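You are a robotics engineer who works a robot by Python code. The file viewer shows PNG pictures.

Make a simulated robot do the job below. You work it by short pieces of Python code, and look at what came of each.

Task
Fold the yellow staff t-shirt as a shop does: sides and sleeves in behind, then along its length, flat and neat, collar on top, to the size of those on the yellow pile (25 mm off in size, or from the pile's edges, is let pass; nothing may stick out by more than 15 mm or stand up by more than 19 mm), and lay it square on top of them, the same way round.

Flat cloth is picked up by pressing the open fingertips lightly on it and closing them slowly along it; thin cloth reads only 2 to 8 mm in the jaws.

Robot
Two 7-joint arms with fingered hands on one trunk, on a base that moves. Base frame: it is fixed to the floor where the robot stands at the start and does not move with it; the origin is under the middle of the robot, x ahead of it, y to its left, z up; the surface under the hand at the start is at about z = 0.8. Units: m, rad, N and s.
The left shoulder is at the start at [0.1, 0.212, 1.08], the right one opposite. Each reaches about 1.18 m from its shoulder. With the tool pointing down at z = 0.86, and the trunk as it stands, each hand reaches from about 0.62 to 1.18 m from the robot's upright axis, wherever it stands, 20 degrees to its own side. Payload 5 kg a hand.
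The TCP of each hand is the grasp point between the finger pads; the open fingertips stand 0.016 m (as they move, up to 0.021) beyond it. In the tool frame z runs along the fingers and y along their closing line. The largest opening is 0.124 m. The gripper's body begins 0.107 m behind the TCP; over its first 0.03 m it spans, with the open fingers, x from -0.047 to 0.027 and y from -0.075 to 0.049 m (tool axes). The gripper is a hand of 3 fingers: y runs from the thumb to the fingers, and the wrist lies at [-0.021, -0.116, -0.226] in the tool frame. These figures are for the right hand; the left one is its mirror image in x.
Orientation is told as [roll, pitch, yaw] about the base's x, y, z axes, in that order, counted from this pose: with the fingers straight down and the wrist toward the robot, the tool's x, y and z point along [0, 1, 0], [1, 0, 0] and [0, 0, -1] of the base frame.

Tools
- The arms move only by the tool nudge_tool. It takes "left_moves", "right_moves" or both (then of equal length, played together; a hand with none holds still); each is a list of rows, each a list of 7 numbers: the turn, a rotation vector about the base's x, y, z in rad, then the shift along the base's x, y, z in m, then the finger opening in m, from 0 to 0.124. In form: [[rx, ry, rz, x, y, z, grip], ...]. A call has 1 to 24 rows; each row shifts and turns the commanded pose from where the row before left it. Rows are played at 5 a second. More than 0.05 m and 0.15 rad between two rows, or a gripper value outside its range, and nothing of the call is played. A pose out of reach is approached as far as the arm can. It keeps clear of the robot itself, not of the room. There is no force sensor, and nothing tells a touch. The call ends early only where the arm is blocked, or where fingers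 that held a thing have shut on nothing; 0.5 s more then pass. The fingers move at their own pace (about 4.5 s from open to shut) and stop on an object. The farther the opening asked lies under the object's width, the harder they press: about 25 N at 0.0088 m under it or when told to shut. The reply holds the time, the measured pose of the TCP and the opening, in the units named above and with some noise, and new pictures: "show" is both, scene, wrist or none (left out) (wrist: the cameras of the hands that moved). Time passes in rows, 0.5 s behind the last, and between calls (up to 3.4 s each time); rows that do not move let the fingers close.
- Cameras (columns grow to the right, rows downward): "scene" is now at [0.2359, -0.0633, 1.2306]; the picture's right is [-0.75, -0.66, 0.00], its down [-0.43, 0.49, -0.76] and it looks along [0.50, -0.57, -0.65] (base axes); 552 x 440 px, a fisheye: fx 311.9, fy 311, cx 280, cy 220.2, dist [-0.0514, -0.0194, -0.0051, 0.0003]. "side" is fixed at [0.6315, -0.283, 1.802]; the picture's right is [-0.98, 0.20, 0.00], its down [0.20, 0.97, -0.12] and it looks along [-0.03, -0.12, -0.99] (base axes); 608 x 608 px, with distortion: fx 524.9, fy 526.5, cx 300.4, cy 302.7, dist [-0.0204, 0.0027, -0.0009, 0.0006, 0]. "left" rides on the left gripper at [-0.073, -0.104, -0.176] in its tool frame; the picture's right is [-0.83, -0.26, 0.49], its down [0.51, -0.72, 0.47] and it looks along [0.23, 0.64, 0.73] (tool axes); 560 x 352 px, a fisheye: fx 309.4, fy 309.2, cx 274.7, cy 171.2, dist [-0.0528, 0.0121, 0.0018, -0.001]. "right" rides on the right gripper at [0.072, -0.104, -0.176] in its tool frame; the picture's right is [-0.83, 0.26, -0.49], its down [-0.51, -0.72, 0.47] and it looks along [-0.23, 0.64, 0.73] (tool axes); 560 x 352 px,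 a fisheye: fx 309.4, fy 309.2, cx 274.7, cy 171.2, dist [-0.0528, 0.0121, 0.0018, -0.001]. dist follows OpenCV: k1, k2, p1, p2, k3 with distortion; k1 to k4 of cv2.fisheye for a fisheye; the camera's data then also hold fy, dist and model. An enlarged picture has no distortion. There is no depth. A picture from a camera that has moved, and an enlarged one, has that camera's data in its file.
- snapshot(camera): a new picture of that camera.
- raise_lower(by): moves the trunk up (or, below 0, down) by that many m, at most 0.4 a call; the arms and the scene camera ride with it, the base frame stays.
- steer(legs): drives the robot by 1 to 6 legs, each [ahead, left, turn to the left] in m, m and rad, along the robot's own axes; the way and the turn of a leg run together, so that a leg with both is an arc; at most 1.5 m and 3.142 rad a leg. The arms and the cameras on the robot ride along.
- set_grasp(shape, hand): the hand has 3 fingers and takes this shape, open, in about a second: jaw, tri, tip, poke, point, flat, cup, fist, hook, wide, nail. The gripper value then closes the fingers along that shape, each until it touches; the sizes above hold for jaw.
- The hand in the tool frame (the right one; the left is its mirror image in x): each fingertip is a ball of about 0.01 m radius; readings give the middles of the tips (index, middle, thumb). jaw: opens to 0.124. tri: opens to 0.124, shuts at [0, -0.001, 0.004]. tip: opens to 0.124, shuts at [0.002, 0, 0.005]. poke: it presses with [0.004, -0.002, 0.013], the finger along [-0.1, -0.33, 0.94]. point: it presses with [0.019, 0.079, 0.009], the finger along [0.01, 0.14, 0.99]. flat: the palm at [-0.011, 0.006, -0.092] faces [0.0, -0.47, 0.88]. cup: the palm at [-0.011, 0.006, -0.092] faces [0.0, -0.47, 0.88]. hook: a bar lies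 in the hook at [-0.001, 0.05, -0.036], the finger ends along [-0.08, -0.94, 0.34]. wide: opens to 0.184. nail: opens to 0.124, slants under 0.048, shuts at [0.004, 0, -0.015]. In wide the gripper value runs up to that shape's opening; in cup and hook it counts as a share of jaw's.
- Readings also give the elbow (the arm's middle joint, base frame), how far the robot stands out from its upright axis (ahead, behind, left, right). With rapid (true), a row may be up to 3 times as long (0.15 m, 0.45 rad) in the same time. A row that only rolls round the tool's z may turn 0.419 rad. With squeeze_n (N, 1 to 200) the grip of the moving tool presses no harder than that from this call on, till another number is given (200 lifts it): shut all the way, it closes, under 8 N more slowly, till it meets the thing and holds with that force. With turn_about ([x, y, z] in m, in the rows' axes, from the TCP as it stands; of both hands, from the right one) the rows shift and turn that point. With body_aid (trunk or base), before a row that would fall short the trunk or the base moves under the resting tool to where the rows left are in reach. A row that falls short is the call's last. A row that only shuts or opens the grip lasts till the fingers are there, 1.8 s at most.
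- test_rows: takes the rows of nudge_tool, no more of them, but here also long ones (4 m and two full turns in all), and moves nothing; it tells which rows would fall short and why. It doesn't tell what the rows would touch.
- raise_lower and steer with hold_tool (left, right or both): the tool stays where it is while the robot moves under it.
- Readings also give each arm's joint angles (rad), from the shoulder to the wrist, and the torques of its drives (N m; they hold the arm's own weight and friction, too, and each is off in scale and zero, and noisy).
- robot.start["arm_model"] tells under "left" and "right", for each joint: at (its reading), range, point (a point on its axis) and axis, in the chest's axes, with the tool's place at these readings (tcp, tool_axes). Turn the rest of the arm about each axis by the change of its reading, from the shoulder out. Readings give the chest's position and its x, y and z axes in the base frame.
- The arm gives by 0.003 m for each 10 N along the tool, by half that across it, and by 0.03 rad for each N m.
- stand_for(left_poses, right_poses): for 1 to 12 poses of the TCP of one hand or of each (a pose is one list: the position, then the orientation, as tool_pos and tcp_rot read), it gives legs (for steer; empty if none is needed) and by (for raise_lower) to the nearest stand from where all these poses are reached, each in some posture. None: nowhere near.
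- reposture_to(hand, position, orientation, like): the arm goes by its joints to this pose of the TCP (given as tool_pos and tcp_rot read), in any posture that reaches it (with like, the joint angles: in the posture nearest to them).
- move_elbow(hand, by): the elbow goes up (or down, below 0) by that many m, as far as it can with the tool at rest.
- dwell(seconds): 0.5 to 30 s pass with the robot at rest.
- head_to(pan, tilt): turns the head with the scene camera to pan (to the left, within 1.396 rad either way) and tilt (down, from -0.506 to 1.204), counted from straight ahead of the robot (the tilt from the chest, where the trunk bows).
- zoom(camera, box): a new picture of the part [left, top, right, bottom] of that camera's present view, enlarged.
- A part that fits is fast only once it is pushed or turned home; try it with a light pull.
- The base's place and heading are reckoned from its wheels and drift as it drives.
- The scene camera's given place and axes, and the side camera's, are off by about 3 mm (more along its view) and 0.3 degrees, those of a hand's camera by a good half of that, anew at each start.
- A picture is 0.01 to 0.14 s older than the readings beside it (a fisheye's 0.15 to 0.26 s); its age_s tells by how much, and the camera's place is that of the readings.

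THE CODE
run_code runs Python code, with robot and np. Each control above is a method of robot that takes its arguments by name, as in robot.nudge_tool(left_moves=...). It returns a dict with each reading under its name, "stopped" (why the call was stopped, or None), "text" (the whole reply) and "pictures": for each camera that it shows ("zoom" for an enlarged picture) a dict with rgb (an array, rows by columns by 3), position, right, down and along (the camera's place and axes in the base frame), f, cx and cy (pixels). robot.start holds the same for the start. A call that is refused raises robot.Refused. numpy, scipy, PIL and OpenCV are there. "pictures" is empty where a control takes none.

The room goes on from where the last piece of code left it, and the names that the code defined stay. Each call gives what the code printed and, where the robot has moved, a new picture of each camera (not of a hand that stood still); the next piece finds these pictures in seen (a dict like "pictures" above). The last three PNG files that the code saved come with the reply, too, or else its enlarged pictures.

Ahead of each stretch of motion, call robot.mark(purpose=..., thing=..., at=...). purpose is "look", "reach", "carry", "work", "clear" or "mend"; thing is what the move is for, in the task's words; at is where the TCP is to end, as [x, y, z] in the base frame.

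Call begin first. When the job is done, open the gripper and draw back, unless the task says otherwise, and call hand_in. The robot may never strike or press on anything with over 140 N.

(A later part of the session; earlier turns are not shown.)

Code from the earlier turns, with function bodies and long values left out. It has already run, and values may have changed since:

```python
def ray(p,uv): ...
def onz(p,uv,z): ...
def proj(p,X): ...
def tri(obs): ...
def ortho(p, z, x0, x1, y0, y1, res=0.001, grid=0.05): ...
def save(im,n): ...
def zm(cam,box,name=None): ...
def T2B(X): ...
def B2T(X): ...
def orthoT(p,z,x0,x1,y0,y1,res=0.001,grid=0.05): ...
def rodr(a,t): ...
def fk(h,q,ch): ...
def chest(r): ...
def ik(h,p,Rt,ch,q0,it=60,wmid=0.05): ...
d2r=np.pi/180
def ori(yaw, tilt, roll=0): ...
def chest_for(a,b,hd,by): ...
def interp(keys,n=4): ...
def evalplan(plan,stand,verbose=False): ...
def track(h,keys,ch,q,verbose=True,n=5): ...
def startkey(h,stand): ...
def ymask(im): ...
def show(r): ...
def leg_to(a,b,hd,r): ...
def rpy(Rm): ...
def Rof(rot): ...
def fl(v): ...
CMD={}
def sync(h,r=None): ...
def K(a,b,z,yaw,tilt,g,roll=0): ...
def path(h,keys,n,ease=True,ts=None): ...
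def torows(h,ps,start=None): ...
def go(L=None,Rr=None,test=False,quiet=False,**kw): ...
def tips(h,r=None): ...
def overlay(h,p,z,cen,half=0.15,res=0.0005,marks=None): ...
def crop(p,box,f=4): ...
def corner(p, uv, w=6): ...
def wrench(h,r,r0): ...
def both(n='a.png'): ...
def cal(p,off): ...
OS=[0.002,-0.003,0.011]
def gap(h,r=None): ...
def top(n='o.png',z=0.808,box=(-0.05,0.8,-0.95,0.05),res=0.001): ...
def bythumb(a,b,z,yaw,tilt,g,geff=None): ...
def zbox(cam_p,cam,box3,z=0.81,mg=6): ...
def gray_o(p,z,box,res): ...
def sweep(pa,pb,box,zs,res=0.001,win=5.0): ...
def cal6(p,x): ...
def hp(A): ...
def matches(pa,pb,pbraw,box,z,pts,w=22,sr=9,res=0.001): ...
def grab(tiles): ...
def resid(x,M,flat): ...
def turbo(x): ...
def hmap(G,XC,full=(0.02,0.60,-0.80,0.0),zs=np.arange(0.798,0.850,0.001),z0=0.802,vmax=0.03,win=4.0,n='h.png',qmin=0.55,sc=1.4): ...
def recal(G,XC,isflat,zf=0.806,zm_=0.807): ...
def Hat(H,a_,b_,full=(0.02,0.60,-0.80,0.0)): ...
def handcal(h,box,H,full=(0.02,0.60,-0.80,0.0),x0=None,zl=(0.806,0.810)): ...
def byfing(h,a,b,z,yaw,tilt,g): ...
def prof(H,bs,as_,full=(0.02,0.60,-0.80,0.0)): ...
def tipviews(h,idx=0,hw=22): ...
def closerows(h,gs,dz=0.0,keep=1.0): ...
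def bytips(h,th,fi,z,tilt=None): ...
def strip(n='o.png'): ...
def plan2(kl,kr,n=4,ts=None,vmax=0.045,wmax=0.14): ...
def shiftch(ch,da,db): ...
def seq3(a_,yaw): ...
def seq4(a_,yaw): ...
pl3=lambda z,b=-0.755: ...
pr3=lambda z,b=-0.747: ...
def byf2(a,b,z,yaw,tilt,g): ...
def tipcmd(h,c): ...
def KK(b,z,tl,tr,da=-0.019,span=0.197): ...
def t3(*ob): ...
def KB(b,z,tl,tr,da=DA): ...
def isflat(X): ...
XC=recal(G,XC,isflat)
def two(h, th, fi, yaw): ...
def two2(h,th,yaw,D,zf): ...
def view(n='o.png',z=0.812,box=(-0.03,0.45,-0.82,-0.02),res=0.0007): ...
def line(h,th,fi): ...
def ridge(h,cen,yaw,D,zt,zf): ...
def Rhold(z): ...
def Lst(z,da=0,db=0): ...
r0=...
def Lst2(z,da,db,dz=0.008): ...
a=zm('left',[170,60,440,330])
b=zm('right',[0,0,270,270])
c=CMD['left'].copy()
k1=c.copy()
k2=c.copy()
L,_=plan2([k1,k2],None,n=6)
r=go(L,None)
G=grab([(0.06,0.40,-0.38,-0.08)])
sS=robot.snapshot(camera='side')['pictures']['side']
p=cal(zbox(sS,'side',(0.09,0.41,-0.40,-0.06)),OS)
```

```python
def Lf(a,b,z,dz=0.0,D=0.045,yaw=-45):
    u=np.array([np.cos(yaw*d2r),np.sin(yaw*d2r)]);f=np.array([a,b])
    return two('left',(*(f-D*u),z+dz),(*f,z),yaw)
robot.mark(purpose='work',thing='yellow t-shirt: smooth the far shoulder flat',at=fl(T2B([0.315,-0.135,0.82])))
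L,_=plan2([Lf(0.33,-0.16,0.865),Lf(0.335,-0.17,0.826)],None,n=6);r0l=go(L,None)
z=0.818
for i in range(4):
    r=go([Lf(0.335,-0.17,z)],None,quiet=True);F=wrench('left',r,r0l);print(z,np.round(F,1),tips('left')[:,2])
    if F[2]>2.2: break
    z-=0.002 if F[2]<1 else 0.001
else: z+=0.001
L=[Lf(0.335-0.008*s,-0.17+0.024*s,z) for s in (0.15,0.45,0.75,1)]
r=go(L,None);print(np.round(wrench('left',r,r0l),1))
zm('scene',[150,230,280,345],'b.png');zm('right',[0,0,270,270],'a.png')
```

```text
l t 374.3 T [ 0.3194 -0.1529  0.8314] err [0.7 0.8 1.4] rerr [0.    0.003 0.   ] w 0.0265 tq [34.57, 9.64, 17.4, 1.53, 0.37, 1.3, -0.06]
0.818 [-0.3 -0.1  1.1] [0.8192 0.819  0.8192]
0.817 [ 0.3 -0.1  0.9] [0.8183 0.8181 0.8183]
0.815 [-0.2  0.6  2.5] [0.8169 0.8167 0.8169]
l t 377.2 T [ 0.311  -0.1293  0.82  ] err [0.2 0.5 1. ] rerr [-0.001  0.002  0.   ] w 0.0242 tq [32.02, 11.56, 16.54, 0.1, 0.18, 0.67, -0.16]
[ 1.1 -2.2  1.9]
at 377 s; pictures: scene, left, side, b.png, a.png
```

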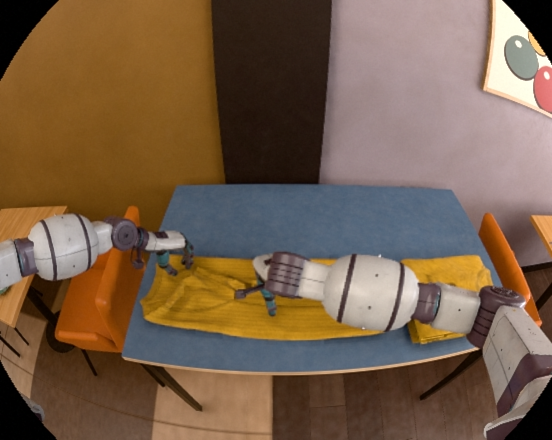

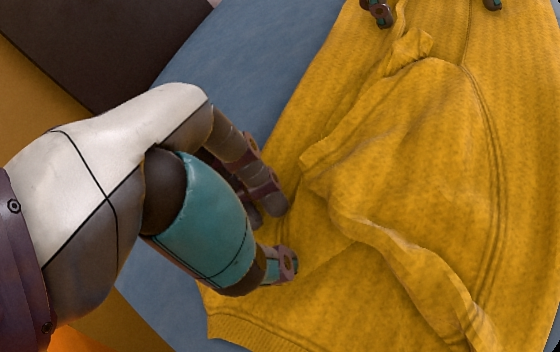

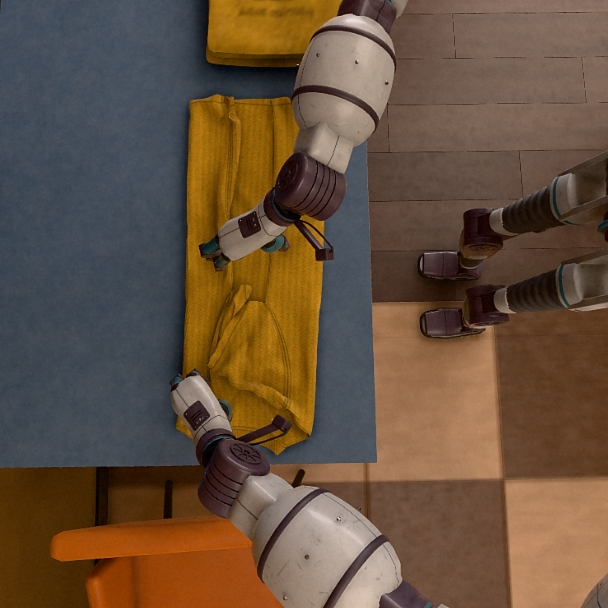

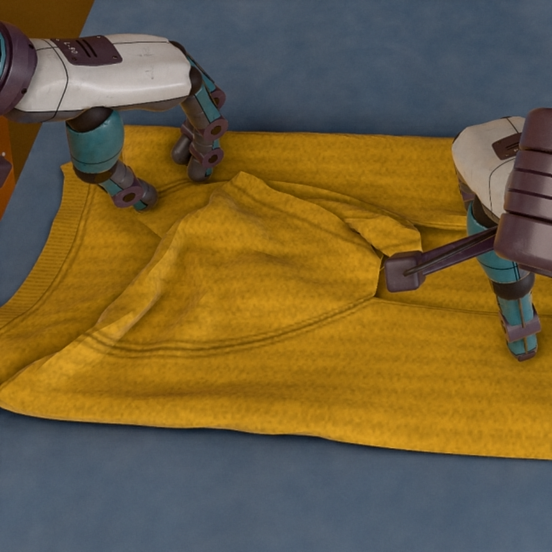

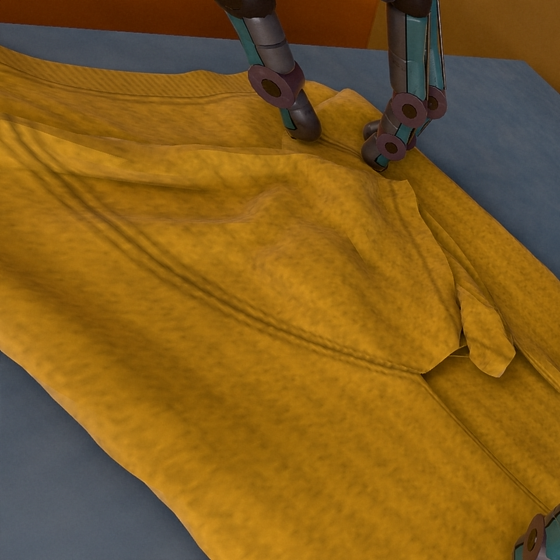

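```python
robot.mark(purpose='work',thing='yellow t-shirt: pat the sleeve edges flat',at=fl(T2B([0.2,-0.125,0.82])))
def LP(z): return line('left',(0.165,-0.108,z),(0.232,-0.142,z))
def RP(z): return line('right',(0.252,-0.315,z+0.002),(0.330,-0.290,z))
cl=CMD['left'].copy();cl[2]+=0.03;cl[6]=0.035
cr=CMD['right'].copy();cr[2]+=0.035;cr[6]=0.10
L,Rr=plan2([cl,LP(0.862),LP(0.848)],[cr,RP(0.866),RP(0.852)],n=9,ts=[0,0.25,0.8,1])
r0=go(L,Rr)
G=grab([(0.06,0.40,-0.38,-0.08)]) if False else None
pl=robot.snapshot(camera='left')['pictures']['left'];pr=robot.snapshot(camera='right')['pictures']['right']
save(np.hstack([overlay('left',pl,0.83,(0.22,-0.14),half=0.12),overlay('right',pr,0.83,(0.28,-0.28),half=0.12)]),'b.png')
```

```text
l t 379.7 T [ 0.1985 -0.1244  0.8532] err [0.3 0.5 1.2] rerr [ 0.001  0.002 -0.002] w 0.0534 tq [24.52, 13.21, 16.67, 3.38, -0.02, 1.14, -0.09]
r t 379.7 T [ 0.2898 -0.3018  0.8566] err [-1.   0.8 -0.4] rerr [-0.003  0.001  0.003] w 0.062 tq [34.29, -1.24, 17.54, 10.64, -0.72, 1.13, -0.05]
at 380 s; pictures: scene, right, left, side, b.png
```

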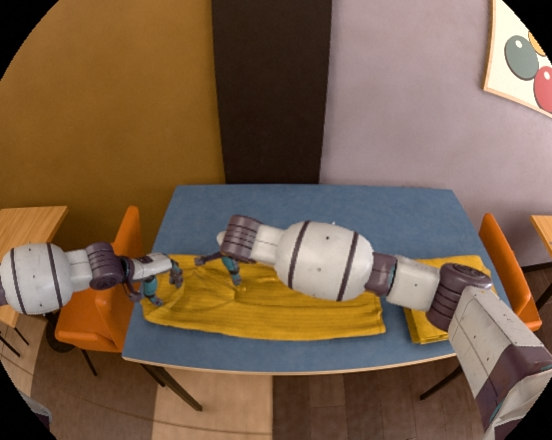

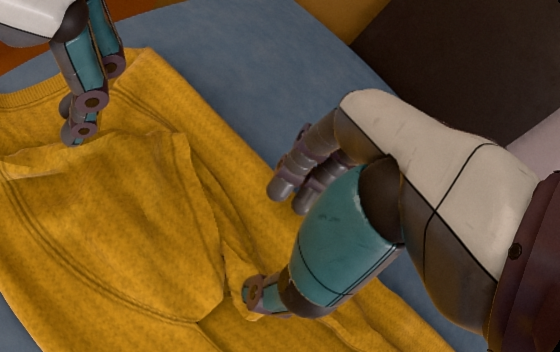

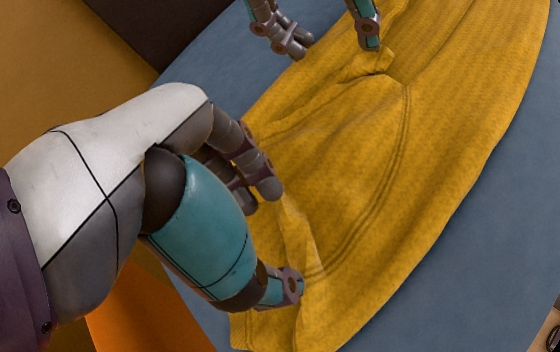

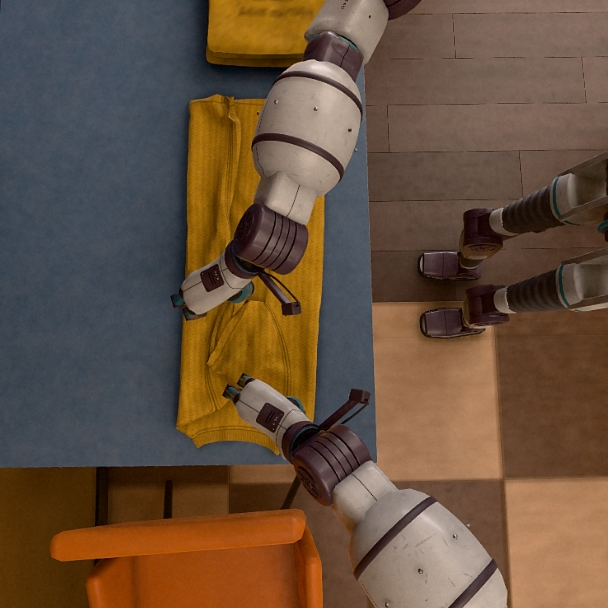

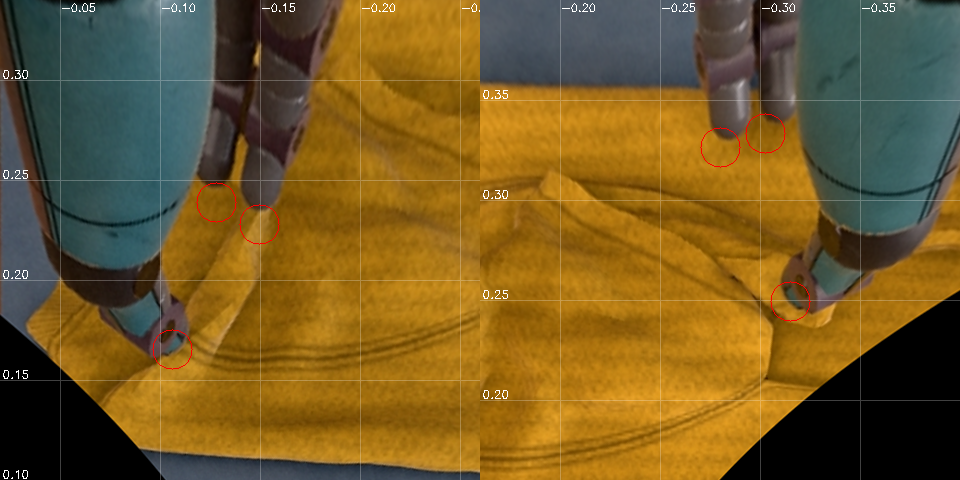

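```python
zs=[0.838,0.826,0.817,0.8125,0.8115,0.8115]
r=go([LP(z) for z in zs],[RP(z) for z in zs],quiet=True)
print(np.round(wrench('left',r,r0),1),np.round(wrench('right',r,r0),1),tips('left')[:,2],tips('right')[:,2])
def RP2(z): return line('right',(0.275,-0.545,z),(0.288,-0.45,z))
print(RP2(0.85))
kl=[LP(0.85),K(0.27,-0.09,0.90,-45,0,0.055)]
kr=[RP(0.85),RP2(0.872),RP2(0.852)]
L,Rr=plan2(kl,kr,n=8)
t=go(L,Rr,test=True)
if 'every row' in t['text']:
    r0=go(L,Rr)
    G=grab([(0.06,0.40,-0.42,-0.08)])
    o=hmap(G,XC,full=(0.06,0.42,-0.44,-0.04),zs=np.arange(0.798,0.865,0.001),vmax=0.05,sc=2.2)
    pr=robot.snapshot(camera='right')['pictures']['right'];save(overlay('right',pr,0.825,(0.28,-0.46),half=0.15),'b.png')
```

```text
[2.4 1.  5.3] [ 0.9 -0.6  9.5] [0.8147 0.8151 0.815 ] [0.8164 0.8167 0.8169]
[ 0.2815 -0.4978  0.854  82.2079  1.1951  0.      0.0764]
left 17 max step [0.012 0.045]
right 17 max step [0.023 0.133]
every row is in reach
left fingertips at the last pose, as now bent (base frame): [[0.788, -0.259, 0.896], [0.808, -0.245, 0.896], [0.754, -0.19, 0.898]]
right fingertips at the last pose, as now bent (base frame): [[0.712, -0.585, 0.851], [0.735, -0.593, 0.851], [0.693, -0.665, 0.85]]
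l t 385.3 T [ 0.2711 -0.0896  0.9005] err [1.1 0.4 0.5] rerr [0.004 0.004 0.   ] w 0.0554 tq [29.41, 8.06, 18.02, 0.46, 0.47, 1.02, -0.02]
r t 385.3 T [ 0.2807 -0.4979  0.856 ] err [-0.7 -0.   0. ] rerr [0.001 0.001 0.   ] w 0.076 tq [35.33, 6.49, 19.07, 6.89, 0.99, 1.15, -0.03]
at 385 s; pictures: scene, right, left, side, h.png, b.png
```

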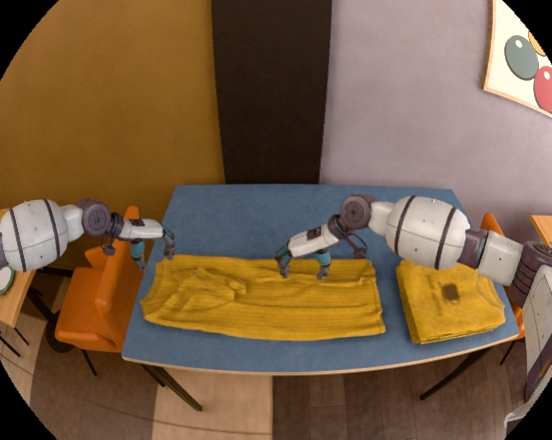

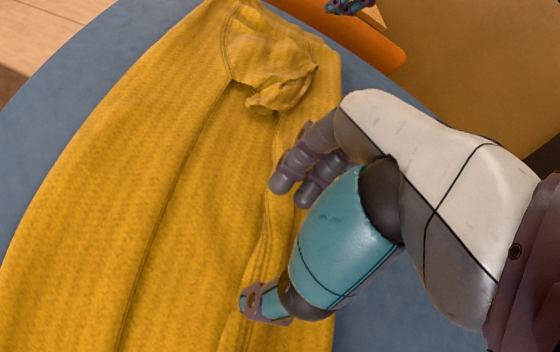

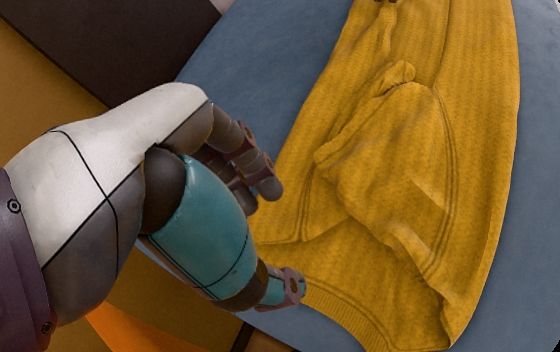

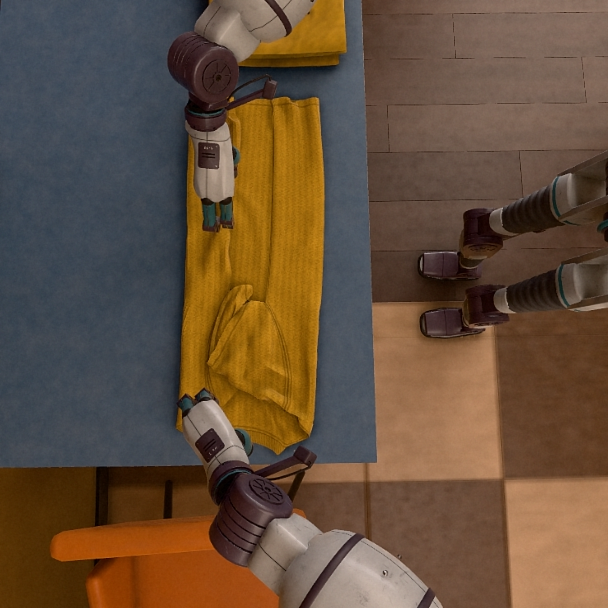

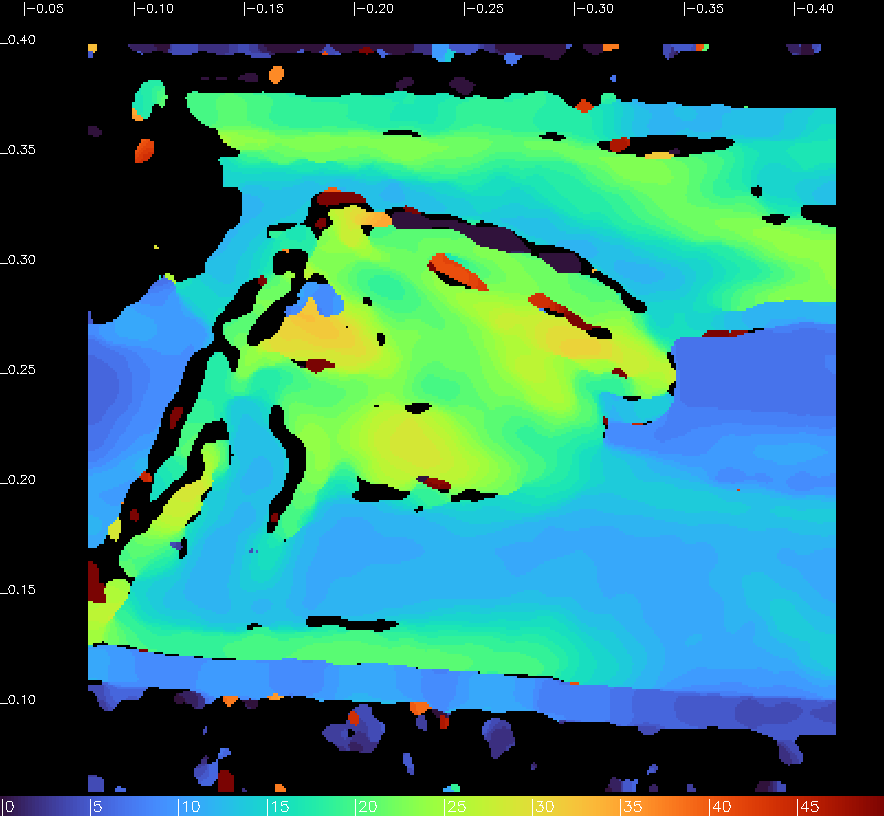

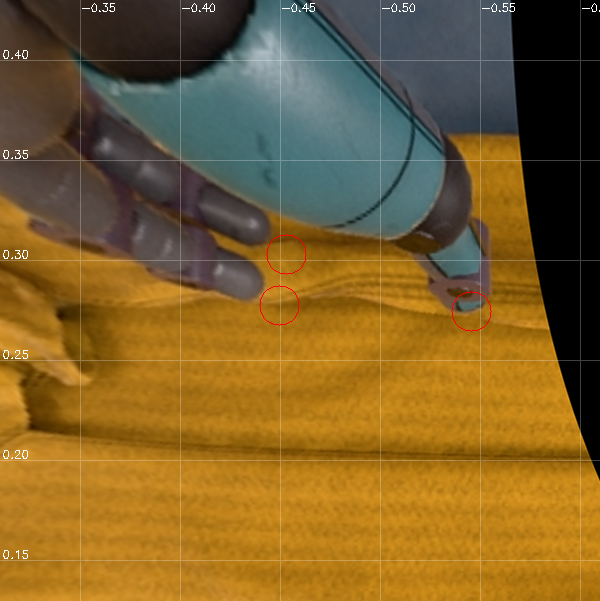

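```python
def RP2(z): return line('right',(0.279,-0.545,z),(0.297,-0.45,z))
zs=[0.838,0.824,0.815,0.811,0.811,0.82,0.845]
r=go(None,[RP2(z) for z in zs],quiet=True)
robot.mark(purpose='reach',thing='yellow t-shirt: hem corners',at=fl(T2B([0.135,-0.71,0.815])))
def HL(dz,a=0.318,bi=-0.680,bo=-0.748,zi=0.8135,zo=0.8085): return two('left',(a,bi,zi+dz),(a,bo,zo+dz),-90)
def HR(dz,a=0.135,bi=-0.676,bo=-0.742,zi=0.8135,zo=0.8085): return two('right',(a,bo,zo+dz),(a,bi,zi+dz),90)
print(HL(0),HR(0))
kl=[K(0.30,-0.30,0.91,-70,0,0.05),HL(0.075)+[0,0.06,0,0,0,0,0],HL(0.04)]
kr=[K(0.22,-0.58,0.89,86,2,0.06),HR(0.065)+[0.005,0.01,0,0,0,0,0],HR(0.04)]
L,Rr=plan2(kl,kr,n=12,ts=[0,0.38,0.82,1])
t=go(L,Rr,test=True)
if 'every row' in t['text']:
    r0=go(L,Rr)
    pl=robot.snapshot(camera='left')['pictures']['left'];pr=robot.snapshot(camera='right')['pictures']['right']
    save(np.hstack([overlay('left',pl,0.814,(0.30,-0.70),half=0.12),overlay('right',pr,0.814,(0.15,-0.70),half=0.12)]),'b.png')
    view('o.png',0.812,(-0.03,0.45,-0.86,0.02))
```

```text
[  0.318   -0.7139   0.815  -90.      -2.5247   0.       0.0487] [ 0.135  -0.7097  0.815  90.      6.0636  0.      0.0467]
left 23 max step [0.045 0.06 ]
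right 23 max step [0.019 0.017]
every row is in reach
left fingertips at the last pose, as now bent (base frame): [[0.687, -0.879, 0.849], [0.711, -0.884, 0.849], [0.711, -0.806, 0.853]]
right fingertips at the last pose, as now bent (base frame): [[0.523, -0.757, 0.855], [0.548, -0.761, 0.855], [0.513, -0.854, 0.845]]
l t 392.3 T [ 0.3188 -0.7127  0.8564] err [0.8 1.2 1.4] rerr [-0.002  0.002 -0.003] w 0.0491 tq [45.62, -4.24, 14.93, 1.77, 0.86, 0.82, -0.07]
r t 392.3 T [ 0.1342 -0.7093  0.8546] err [-0.8  0.3 -0.4] rerr [ 0.004 -0.    -0.001] w 0.0476 tq [22.04, 17.7, 17.75, 6.03, 1.47, 0.37, -0.11]
at 392 s; pictures: scene, right, left, side, b.png, o.png
```

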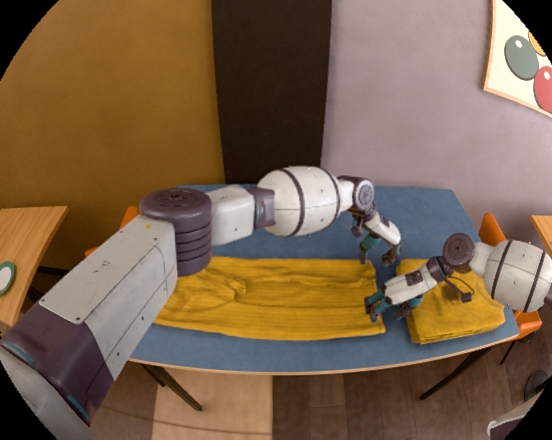

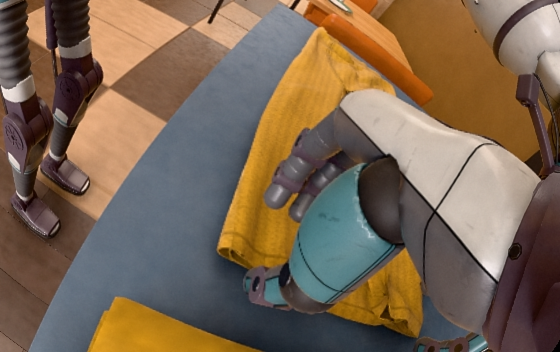

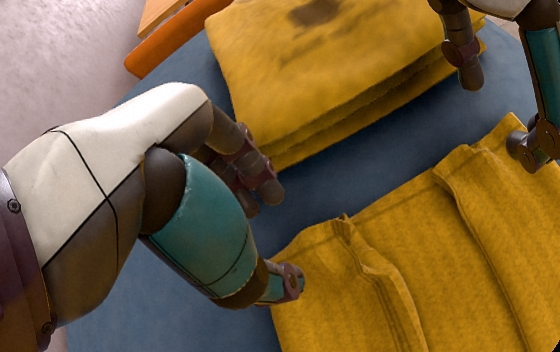

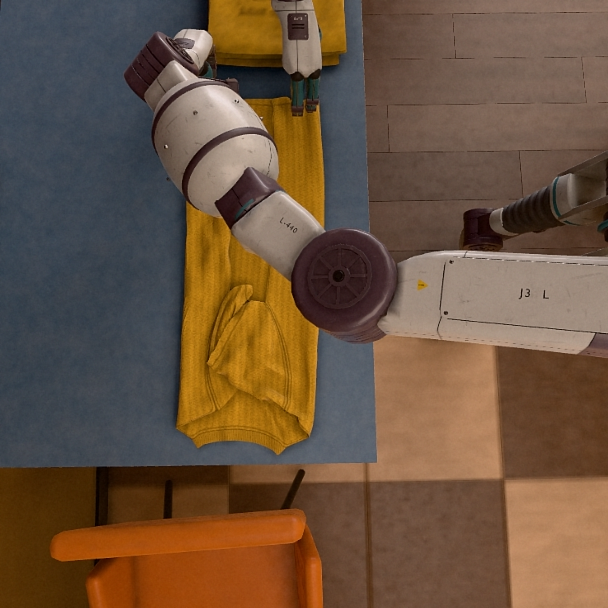

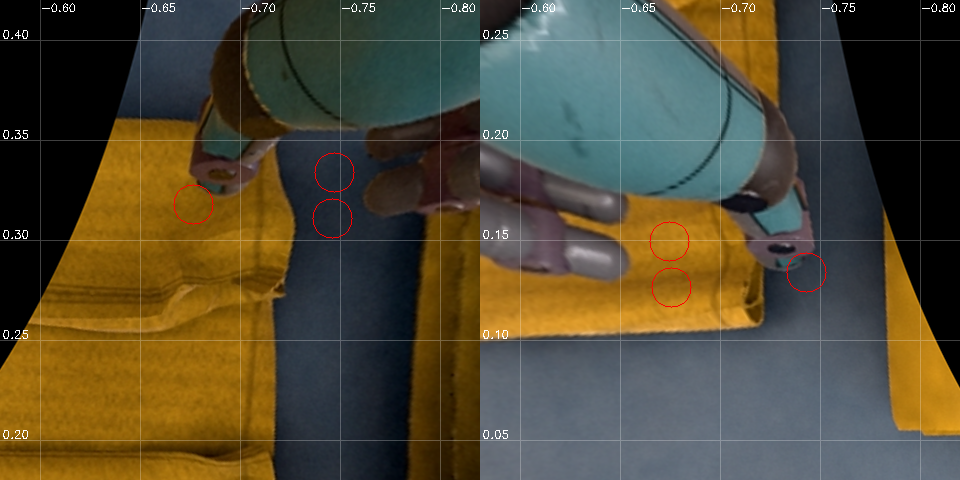

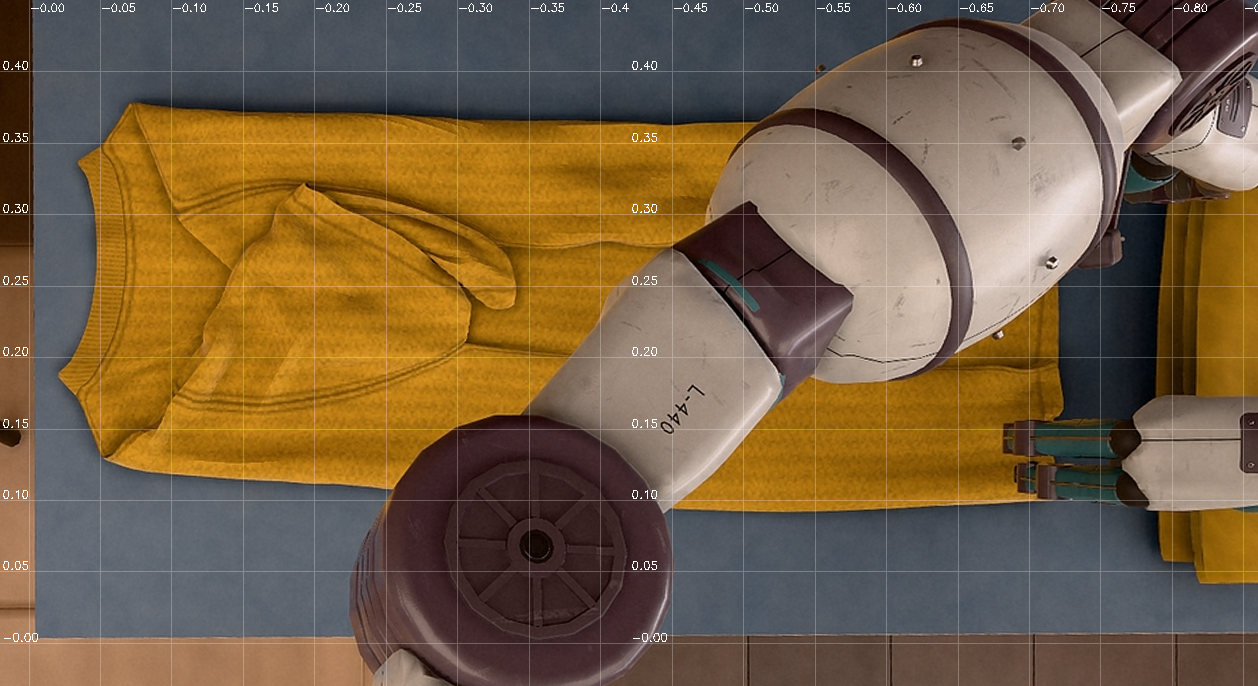

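```python
ds=[0.026,0.014,0.006,0.002,0.0]
r=go([HL(d) for d in ds],[HR(d) for d in ds])
print(np.round(wrench('left',r,r0),1),np.round(wrench('right',r,r0),1));print(tips('left'));print(tips('right'))
both('a.png')
```

```text
l t 393.8 T [ 0.318  -0.7133  0.8179] err [-0.   0.6  2.9] rerr [-0.002  0.002 -0.003] w 0.0488 tq [41.9, -5.08, 11.66, 1.68, 0.59, 0.48, -0.14]
r t 393.8 T [ 0.1341 -0.7098  0.8193] err [-0.9 -0.1  4.3] rerr [-0.01   0.    -0.001] w 0.0476 tq [17.06, 15.91, 11.67, 4.2, 0.38, 0.39, -0.28]
[0.8 1.2 5.7] [-0.2 -1.5 12. ]
[[ 0.31   -0.7471  0.8118]
 [ 0.3328 -0.7477  0.8114]
 [ 0.3181 -0.677   0.8158]]
[[ 0.126  -0.6761  0.8179]
 [ 0.149  -0.6751  0.8174]
 [ 0.1344 -0.7433  0.8123]]
at 394 s; pictures: scene, right, left, side, a.png
```

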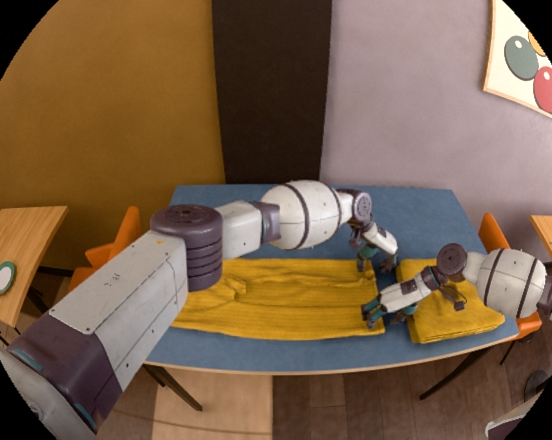

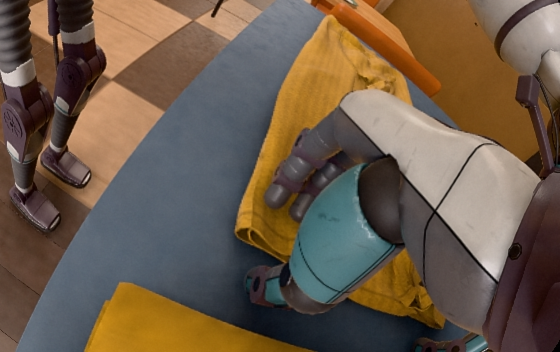

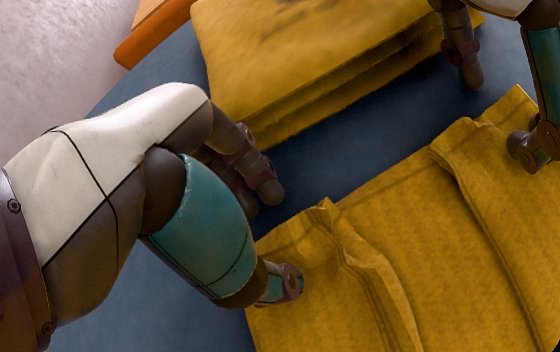

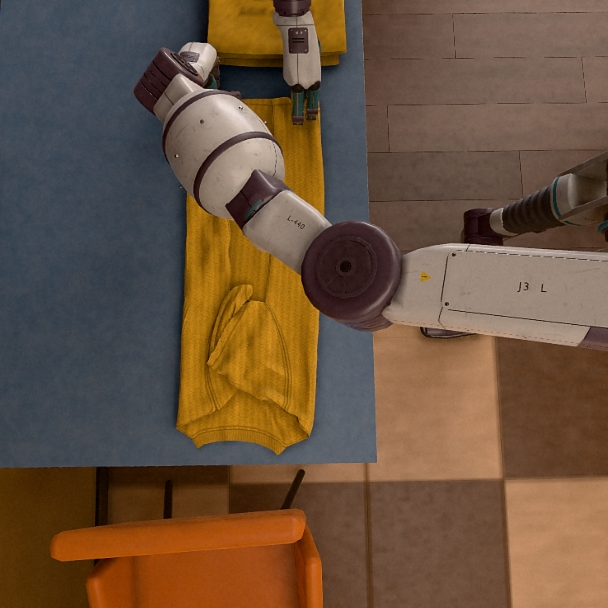

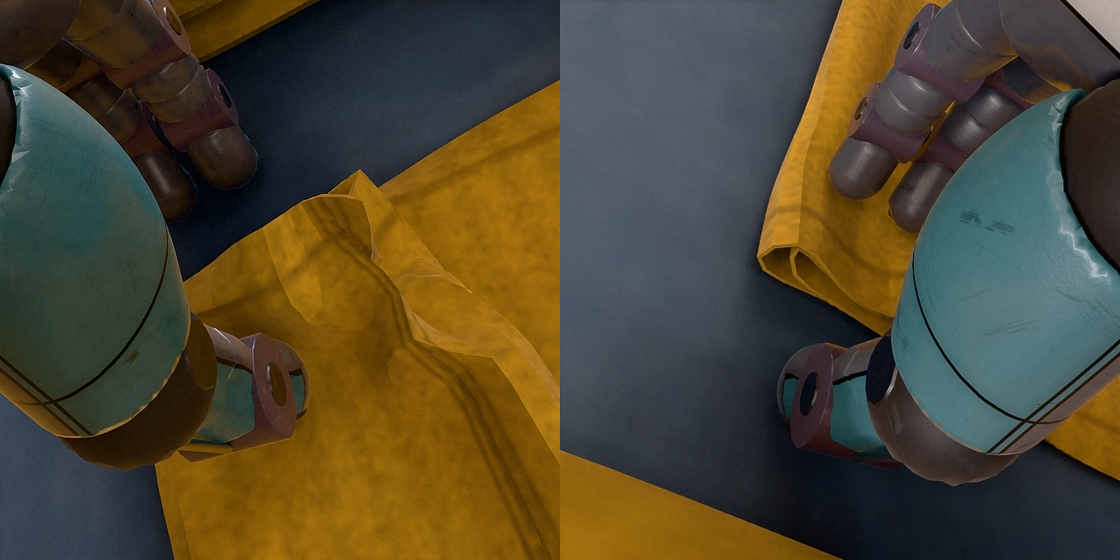

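```python
robot.mark(purpose='work',thing='yellow t-shirt: fold the hem up to the shoulders',at=fl(T2B([0.156,-0.09,0.84])))
gs=[0.042,0.037,0.032,0.027,0.022]
r=go(closerows('left',gs,dz=-0.0003,keep=1),closerows('right',gs,dz=0.001,keep=-1))
print(np.round(wrench('left',r,r0),1),np.round(wrench('right',r,r0),1));print(tips('left'));print(tips('right'))
both('a.png')
```

```text
l t 395.4 T [ 0.3191 -0.7005  0.8167] err [1.1 0.1 2. ] rerr [-0.002  0.002 -0.003] w 0.0148 tq [43.75, -5.06, 13.14, 1.53, 0.73, 0.44, -0.08]
r t 395.4 T [ 0.134  -0.6967  0.8164] err [-1.   0.6  0.4] rerr [0.002 0.    0.001] w 0.0152 tq [21.62, 18.7, 16.8, 6.28, 1.26, 0.29, -0.13]
[0.9 0.3 2.6] [0.6 0.9 0.5]
[[ 0.3115 -0.7132  0.8139]
 [ 0.3348 -0.7156  0.8124]
 [ 0.3174 -0.6934  0.8174]]
[[ 0.125  -0.6841  0.8149]
 [ 0.1481 -0.6827  0.815 ]
 [ 0.1333 -0.704   0.816 ]]
at 395 s; pictures: scene, right, left, side, a.png
```

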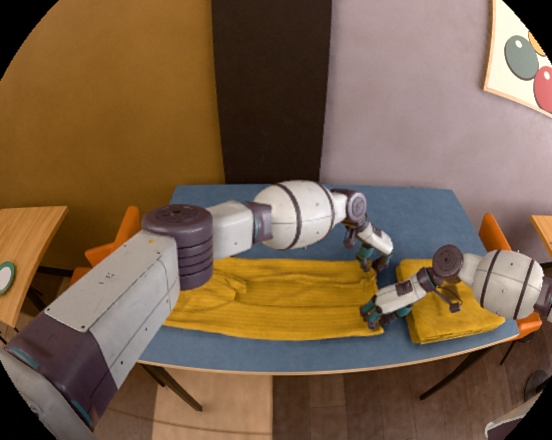

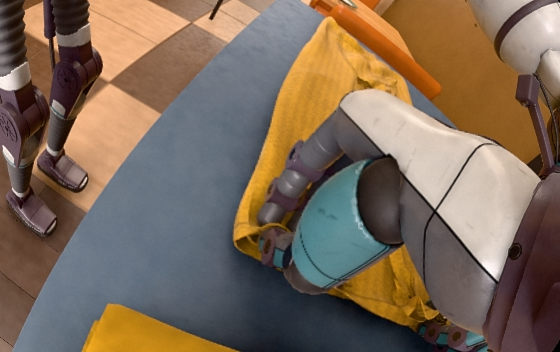

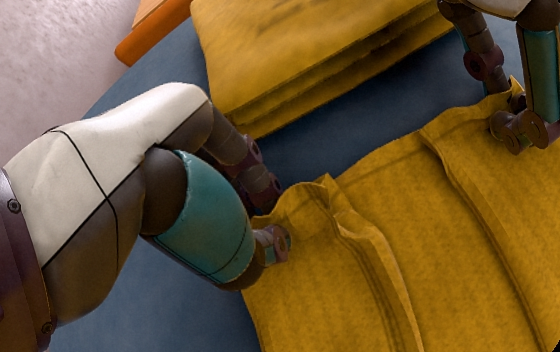

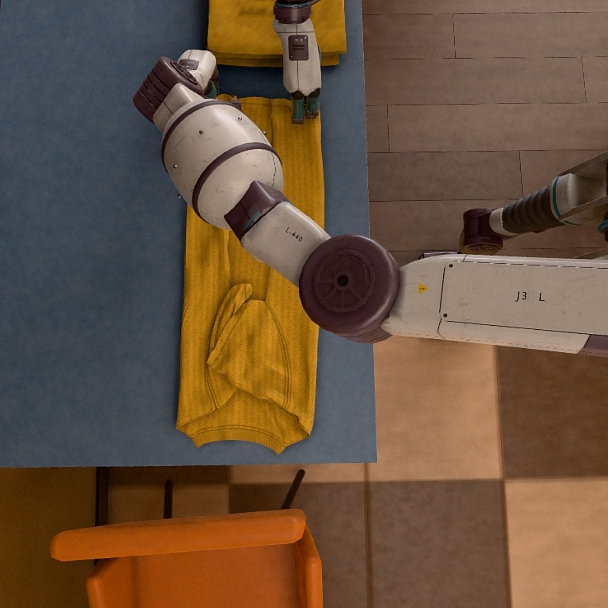

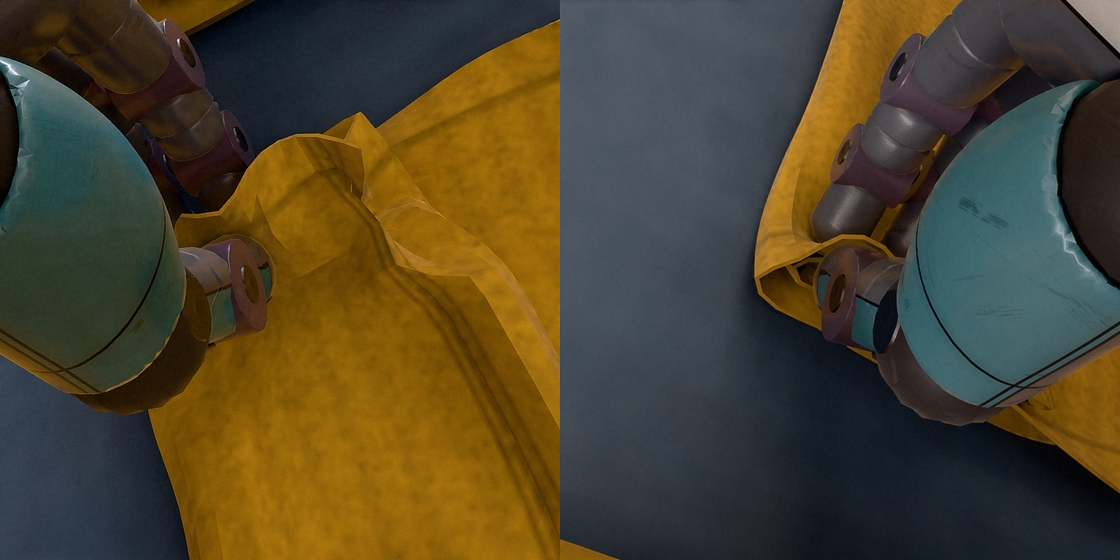

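```python
a=zm('right',[225,200,325,300]);b=zm('left',[220,160,320,260]);save(np.hstack([a['rgb'],b['rgb']]),'a.png')
a=zm('right',[320,262,450,352]);b=zm('left',[450,50,560,160]);
save(a['rgb'],'b.png');save(b['rgb'],'c.png')
print(gap('left'),gap('right'))
```

```text
[21.  28.7] [21.6 26. ]
at 396 s; pictures: a.png, b.png, c.png
```

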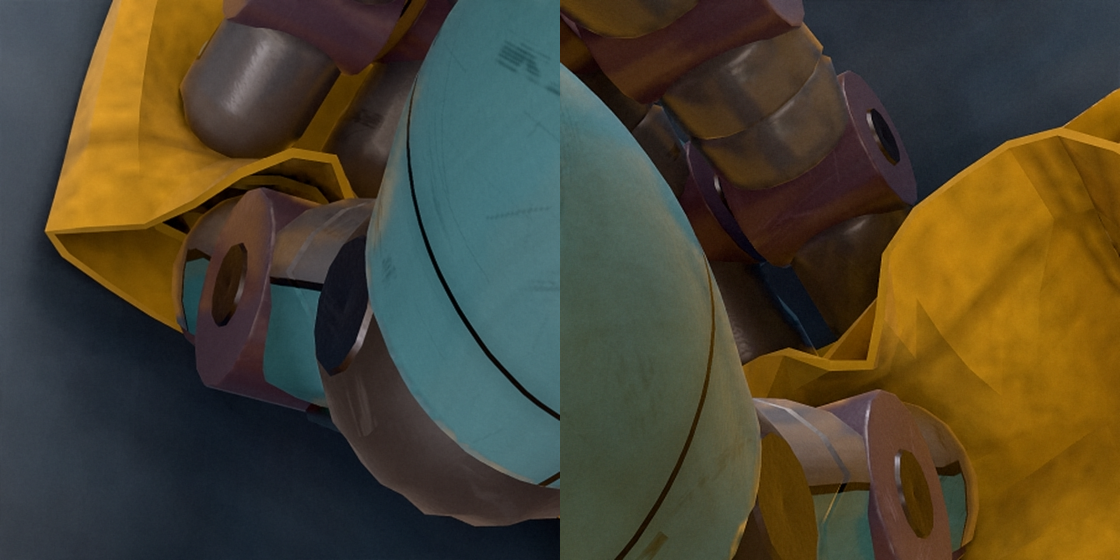

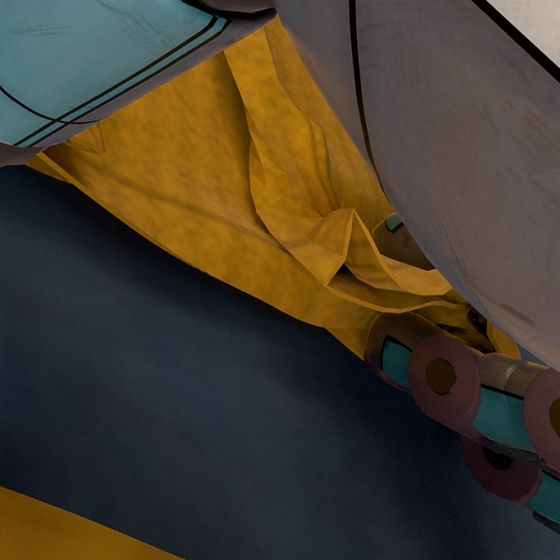

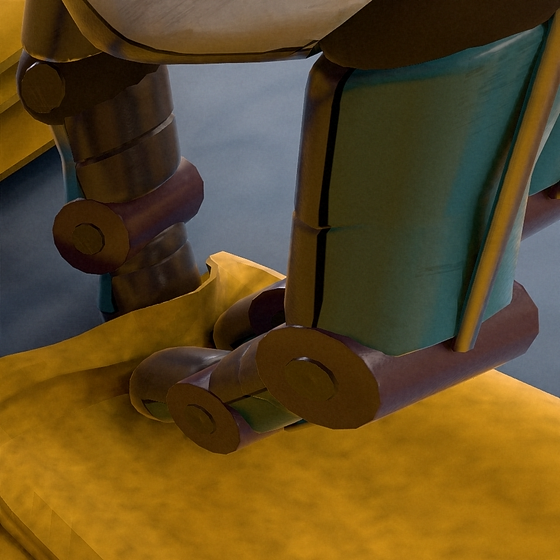

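```python
cl=closerows('left',[0.012,0.0],dz=-0.0005,keep=0.3);cr=closerows('right',[0.012,0.0],dz=-0.001,keep=-0.3)
def up(c,db,dz): 
    p=c.copy();p[1]+=db;p[2]+=dz;return p
L=cl+[cl[-1],cl[-1]]+[up(cl[-1],0.001,0.006),up(cl[-1],0.003,0.016),up(cl[-1],0.006,0.028),up(cl[-1],0.008,0.036)]
Rr=cr+[cr[-1],cr[-1]]+[up(cr[-1],0.001,0.006),up(cr[-1],0.003,0.016),up(cr[-1],0.006,0.028),up(cr[-1],0.008,0.036)]
r=go(L,Rr);print(gap('left'),gap('right'))
a=zm('right',[200,180,350,330]);b=zm('left',[200,140,350,290]);save(np.hstack([a['rgb'],b['rgb']]),'a.png')
a=zm('right',[300,232,480,352]);save(a['rgb'],'b.png')
```

```text
l t 400.1 T [ 0.3183 -0.6894  0.8507] err [0.3 0.8 0.5] rerr [-0.002  0.    -0.003] w 0.0 tq [45.36, -4.27, 15.29, 1.26, 0.97, 0.7, -0.12]
r t 400.1 T [ 0.1347 -0.6862  0.8504] err [-0.3  0.7 -0.6] rerr [0.004 0.    0.001] w 0.0 tq [22.83, 16.63, 17.84, 6.52, 1.42, 0.48, -0.05]
[19.3 21.5] [15.9 20.9]
at 400 s; pictures: scene, right, left, side, a.png, b.png
```

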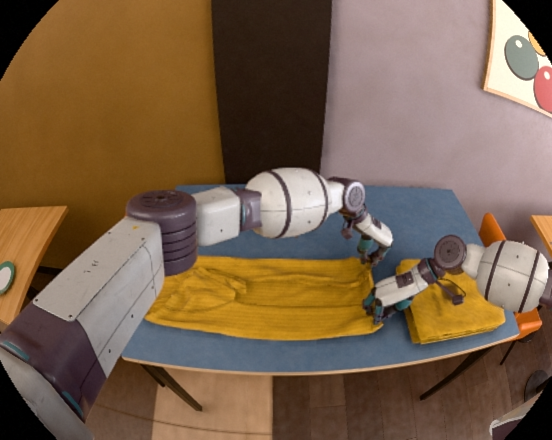

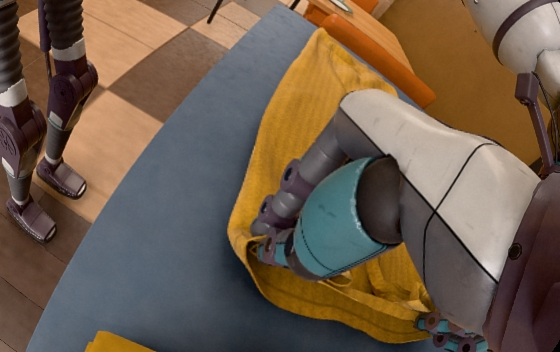

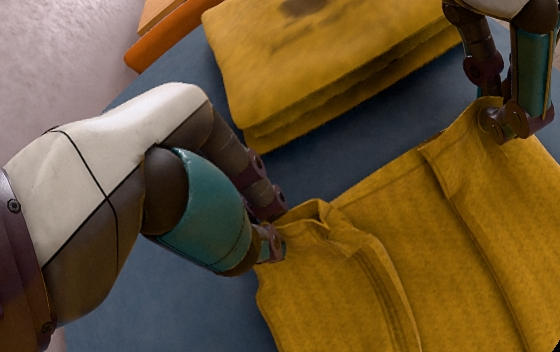

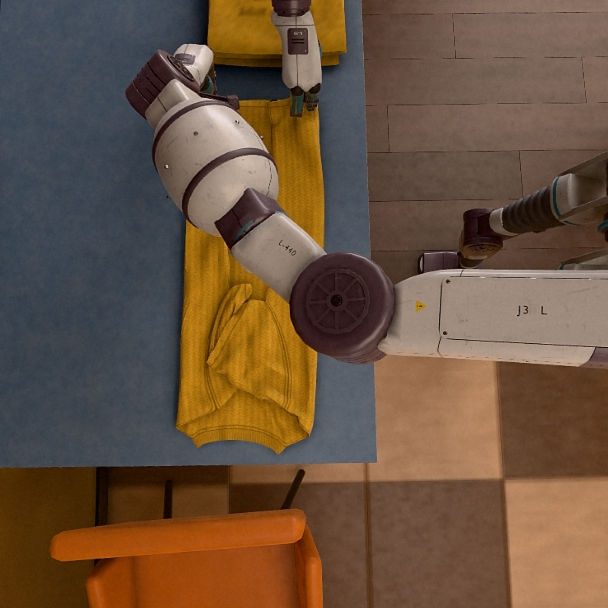

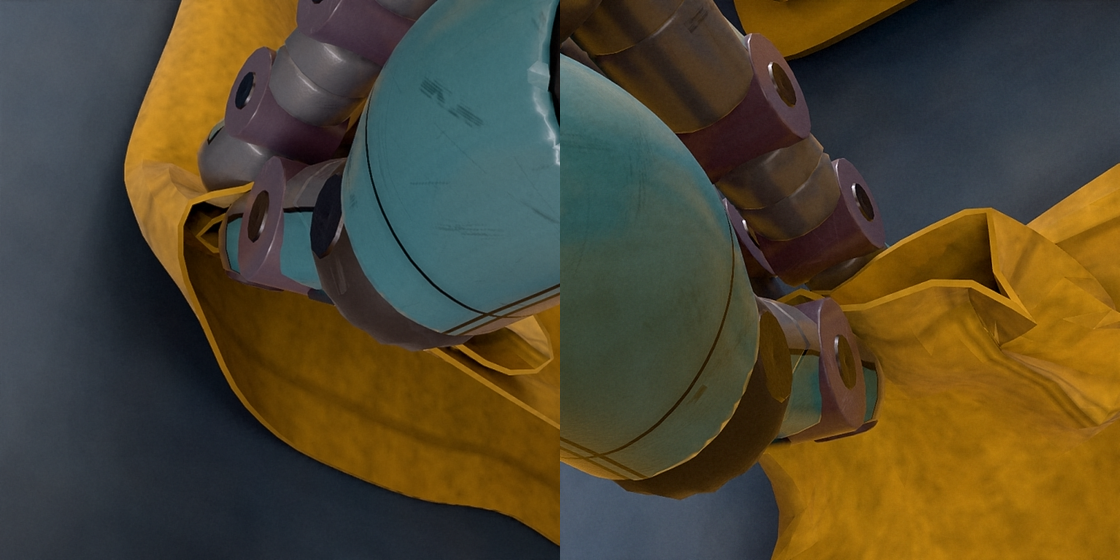

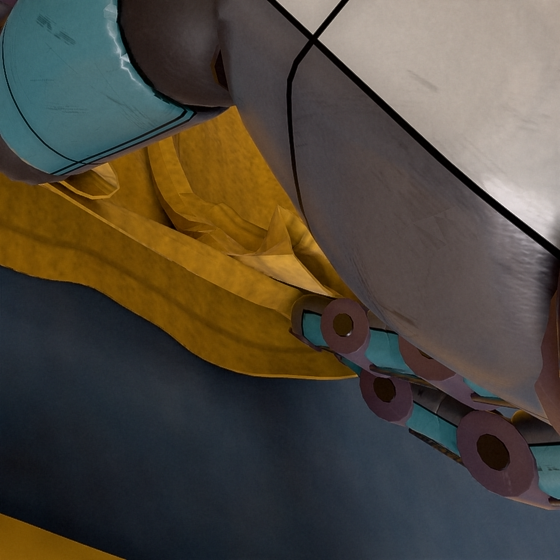

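```python
def HF(b,z,t,s):
    return K(0.318+0.021*s,b-0.003-0.012*s,z,-90-4*s,t,0.0),K(0.135+0.021*s,b+0.001*s,z,90-4*s,-t,0.0)
keys=[HF(-0.62,0.92,-5,0),HF(-0.52,1.01,-2,0.1),HF(-0.41,1.06,5,0.3)]
keys2=[HF(-0.28,1.035,15,0.6),HF(-0.17,0.955,27,0.85),HF(-0.108,0.888,34,1),HF(-0.080,0.848,36,1)]
L,Rr=plan2([k[0] for k in keys+keys2],[k[1] for k in keys+keys2],n=20,vmax=0.045)
t=go(L,Rr,test=True)
if 'every row' in t['text']:
    L,Rr=plan2([k[0] for k in keys],[k[1] for k in keys],n=12,vmax=0.035)
    r=go(L,Rr);print(gap('left'),gap('right'))
    zm('scene',[130,130,400,360],'a.png')
```

```text
left 21 max step [0.044 0.061]
right 21 max step [0.044 0.06 ]
every row is in reach
left fingertips at the last pose, as now bent (base frame): [[0.83, -0.247, 0.848], [0.855, -0.255, 0.848], [0.846, -0.238, 0.841]]
right fingertips at the last pose, as now bent (base frame): [[0.653, -0.188, 0.842], [0.679, -0.193, 0.841], [0.662, -0.2, 0.85]]
l t 403.6 T [ 0.3251 -0.4157  1.0604] err [0.8 0.9 0.4] rerr [-0.002  0.002 -0.003] w 0.0 tq [43.45, 2.05, 19.08, 0.17, 1.14, 0.71, -0.01]
r t 403.6 T [ 0.1401 -0.4096  1.059 ] err [-1.2  0.1 -1. ] rerr [0.    0.002 0.002] w 0.0 tq [31.9, 2.3, 19.49, 3.92, 0.63, 1.39, -0.06]
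[20.7 21.4] [17.  20.4]
at 404 s; pictures: scene, right, left, side, a.png
```

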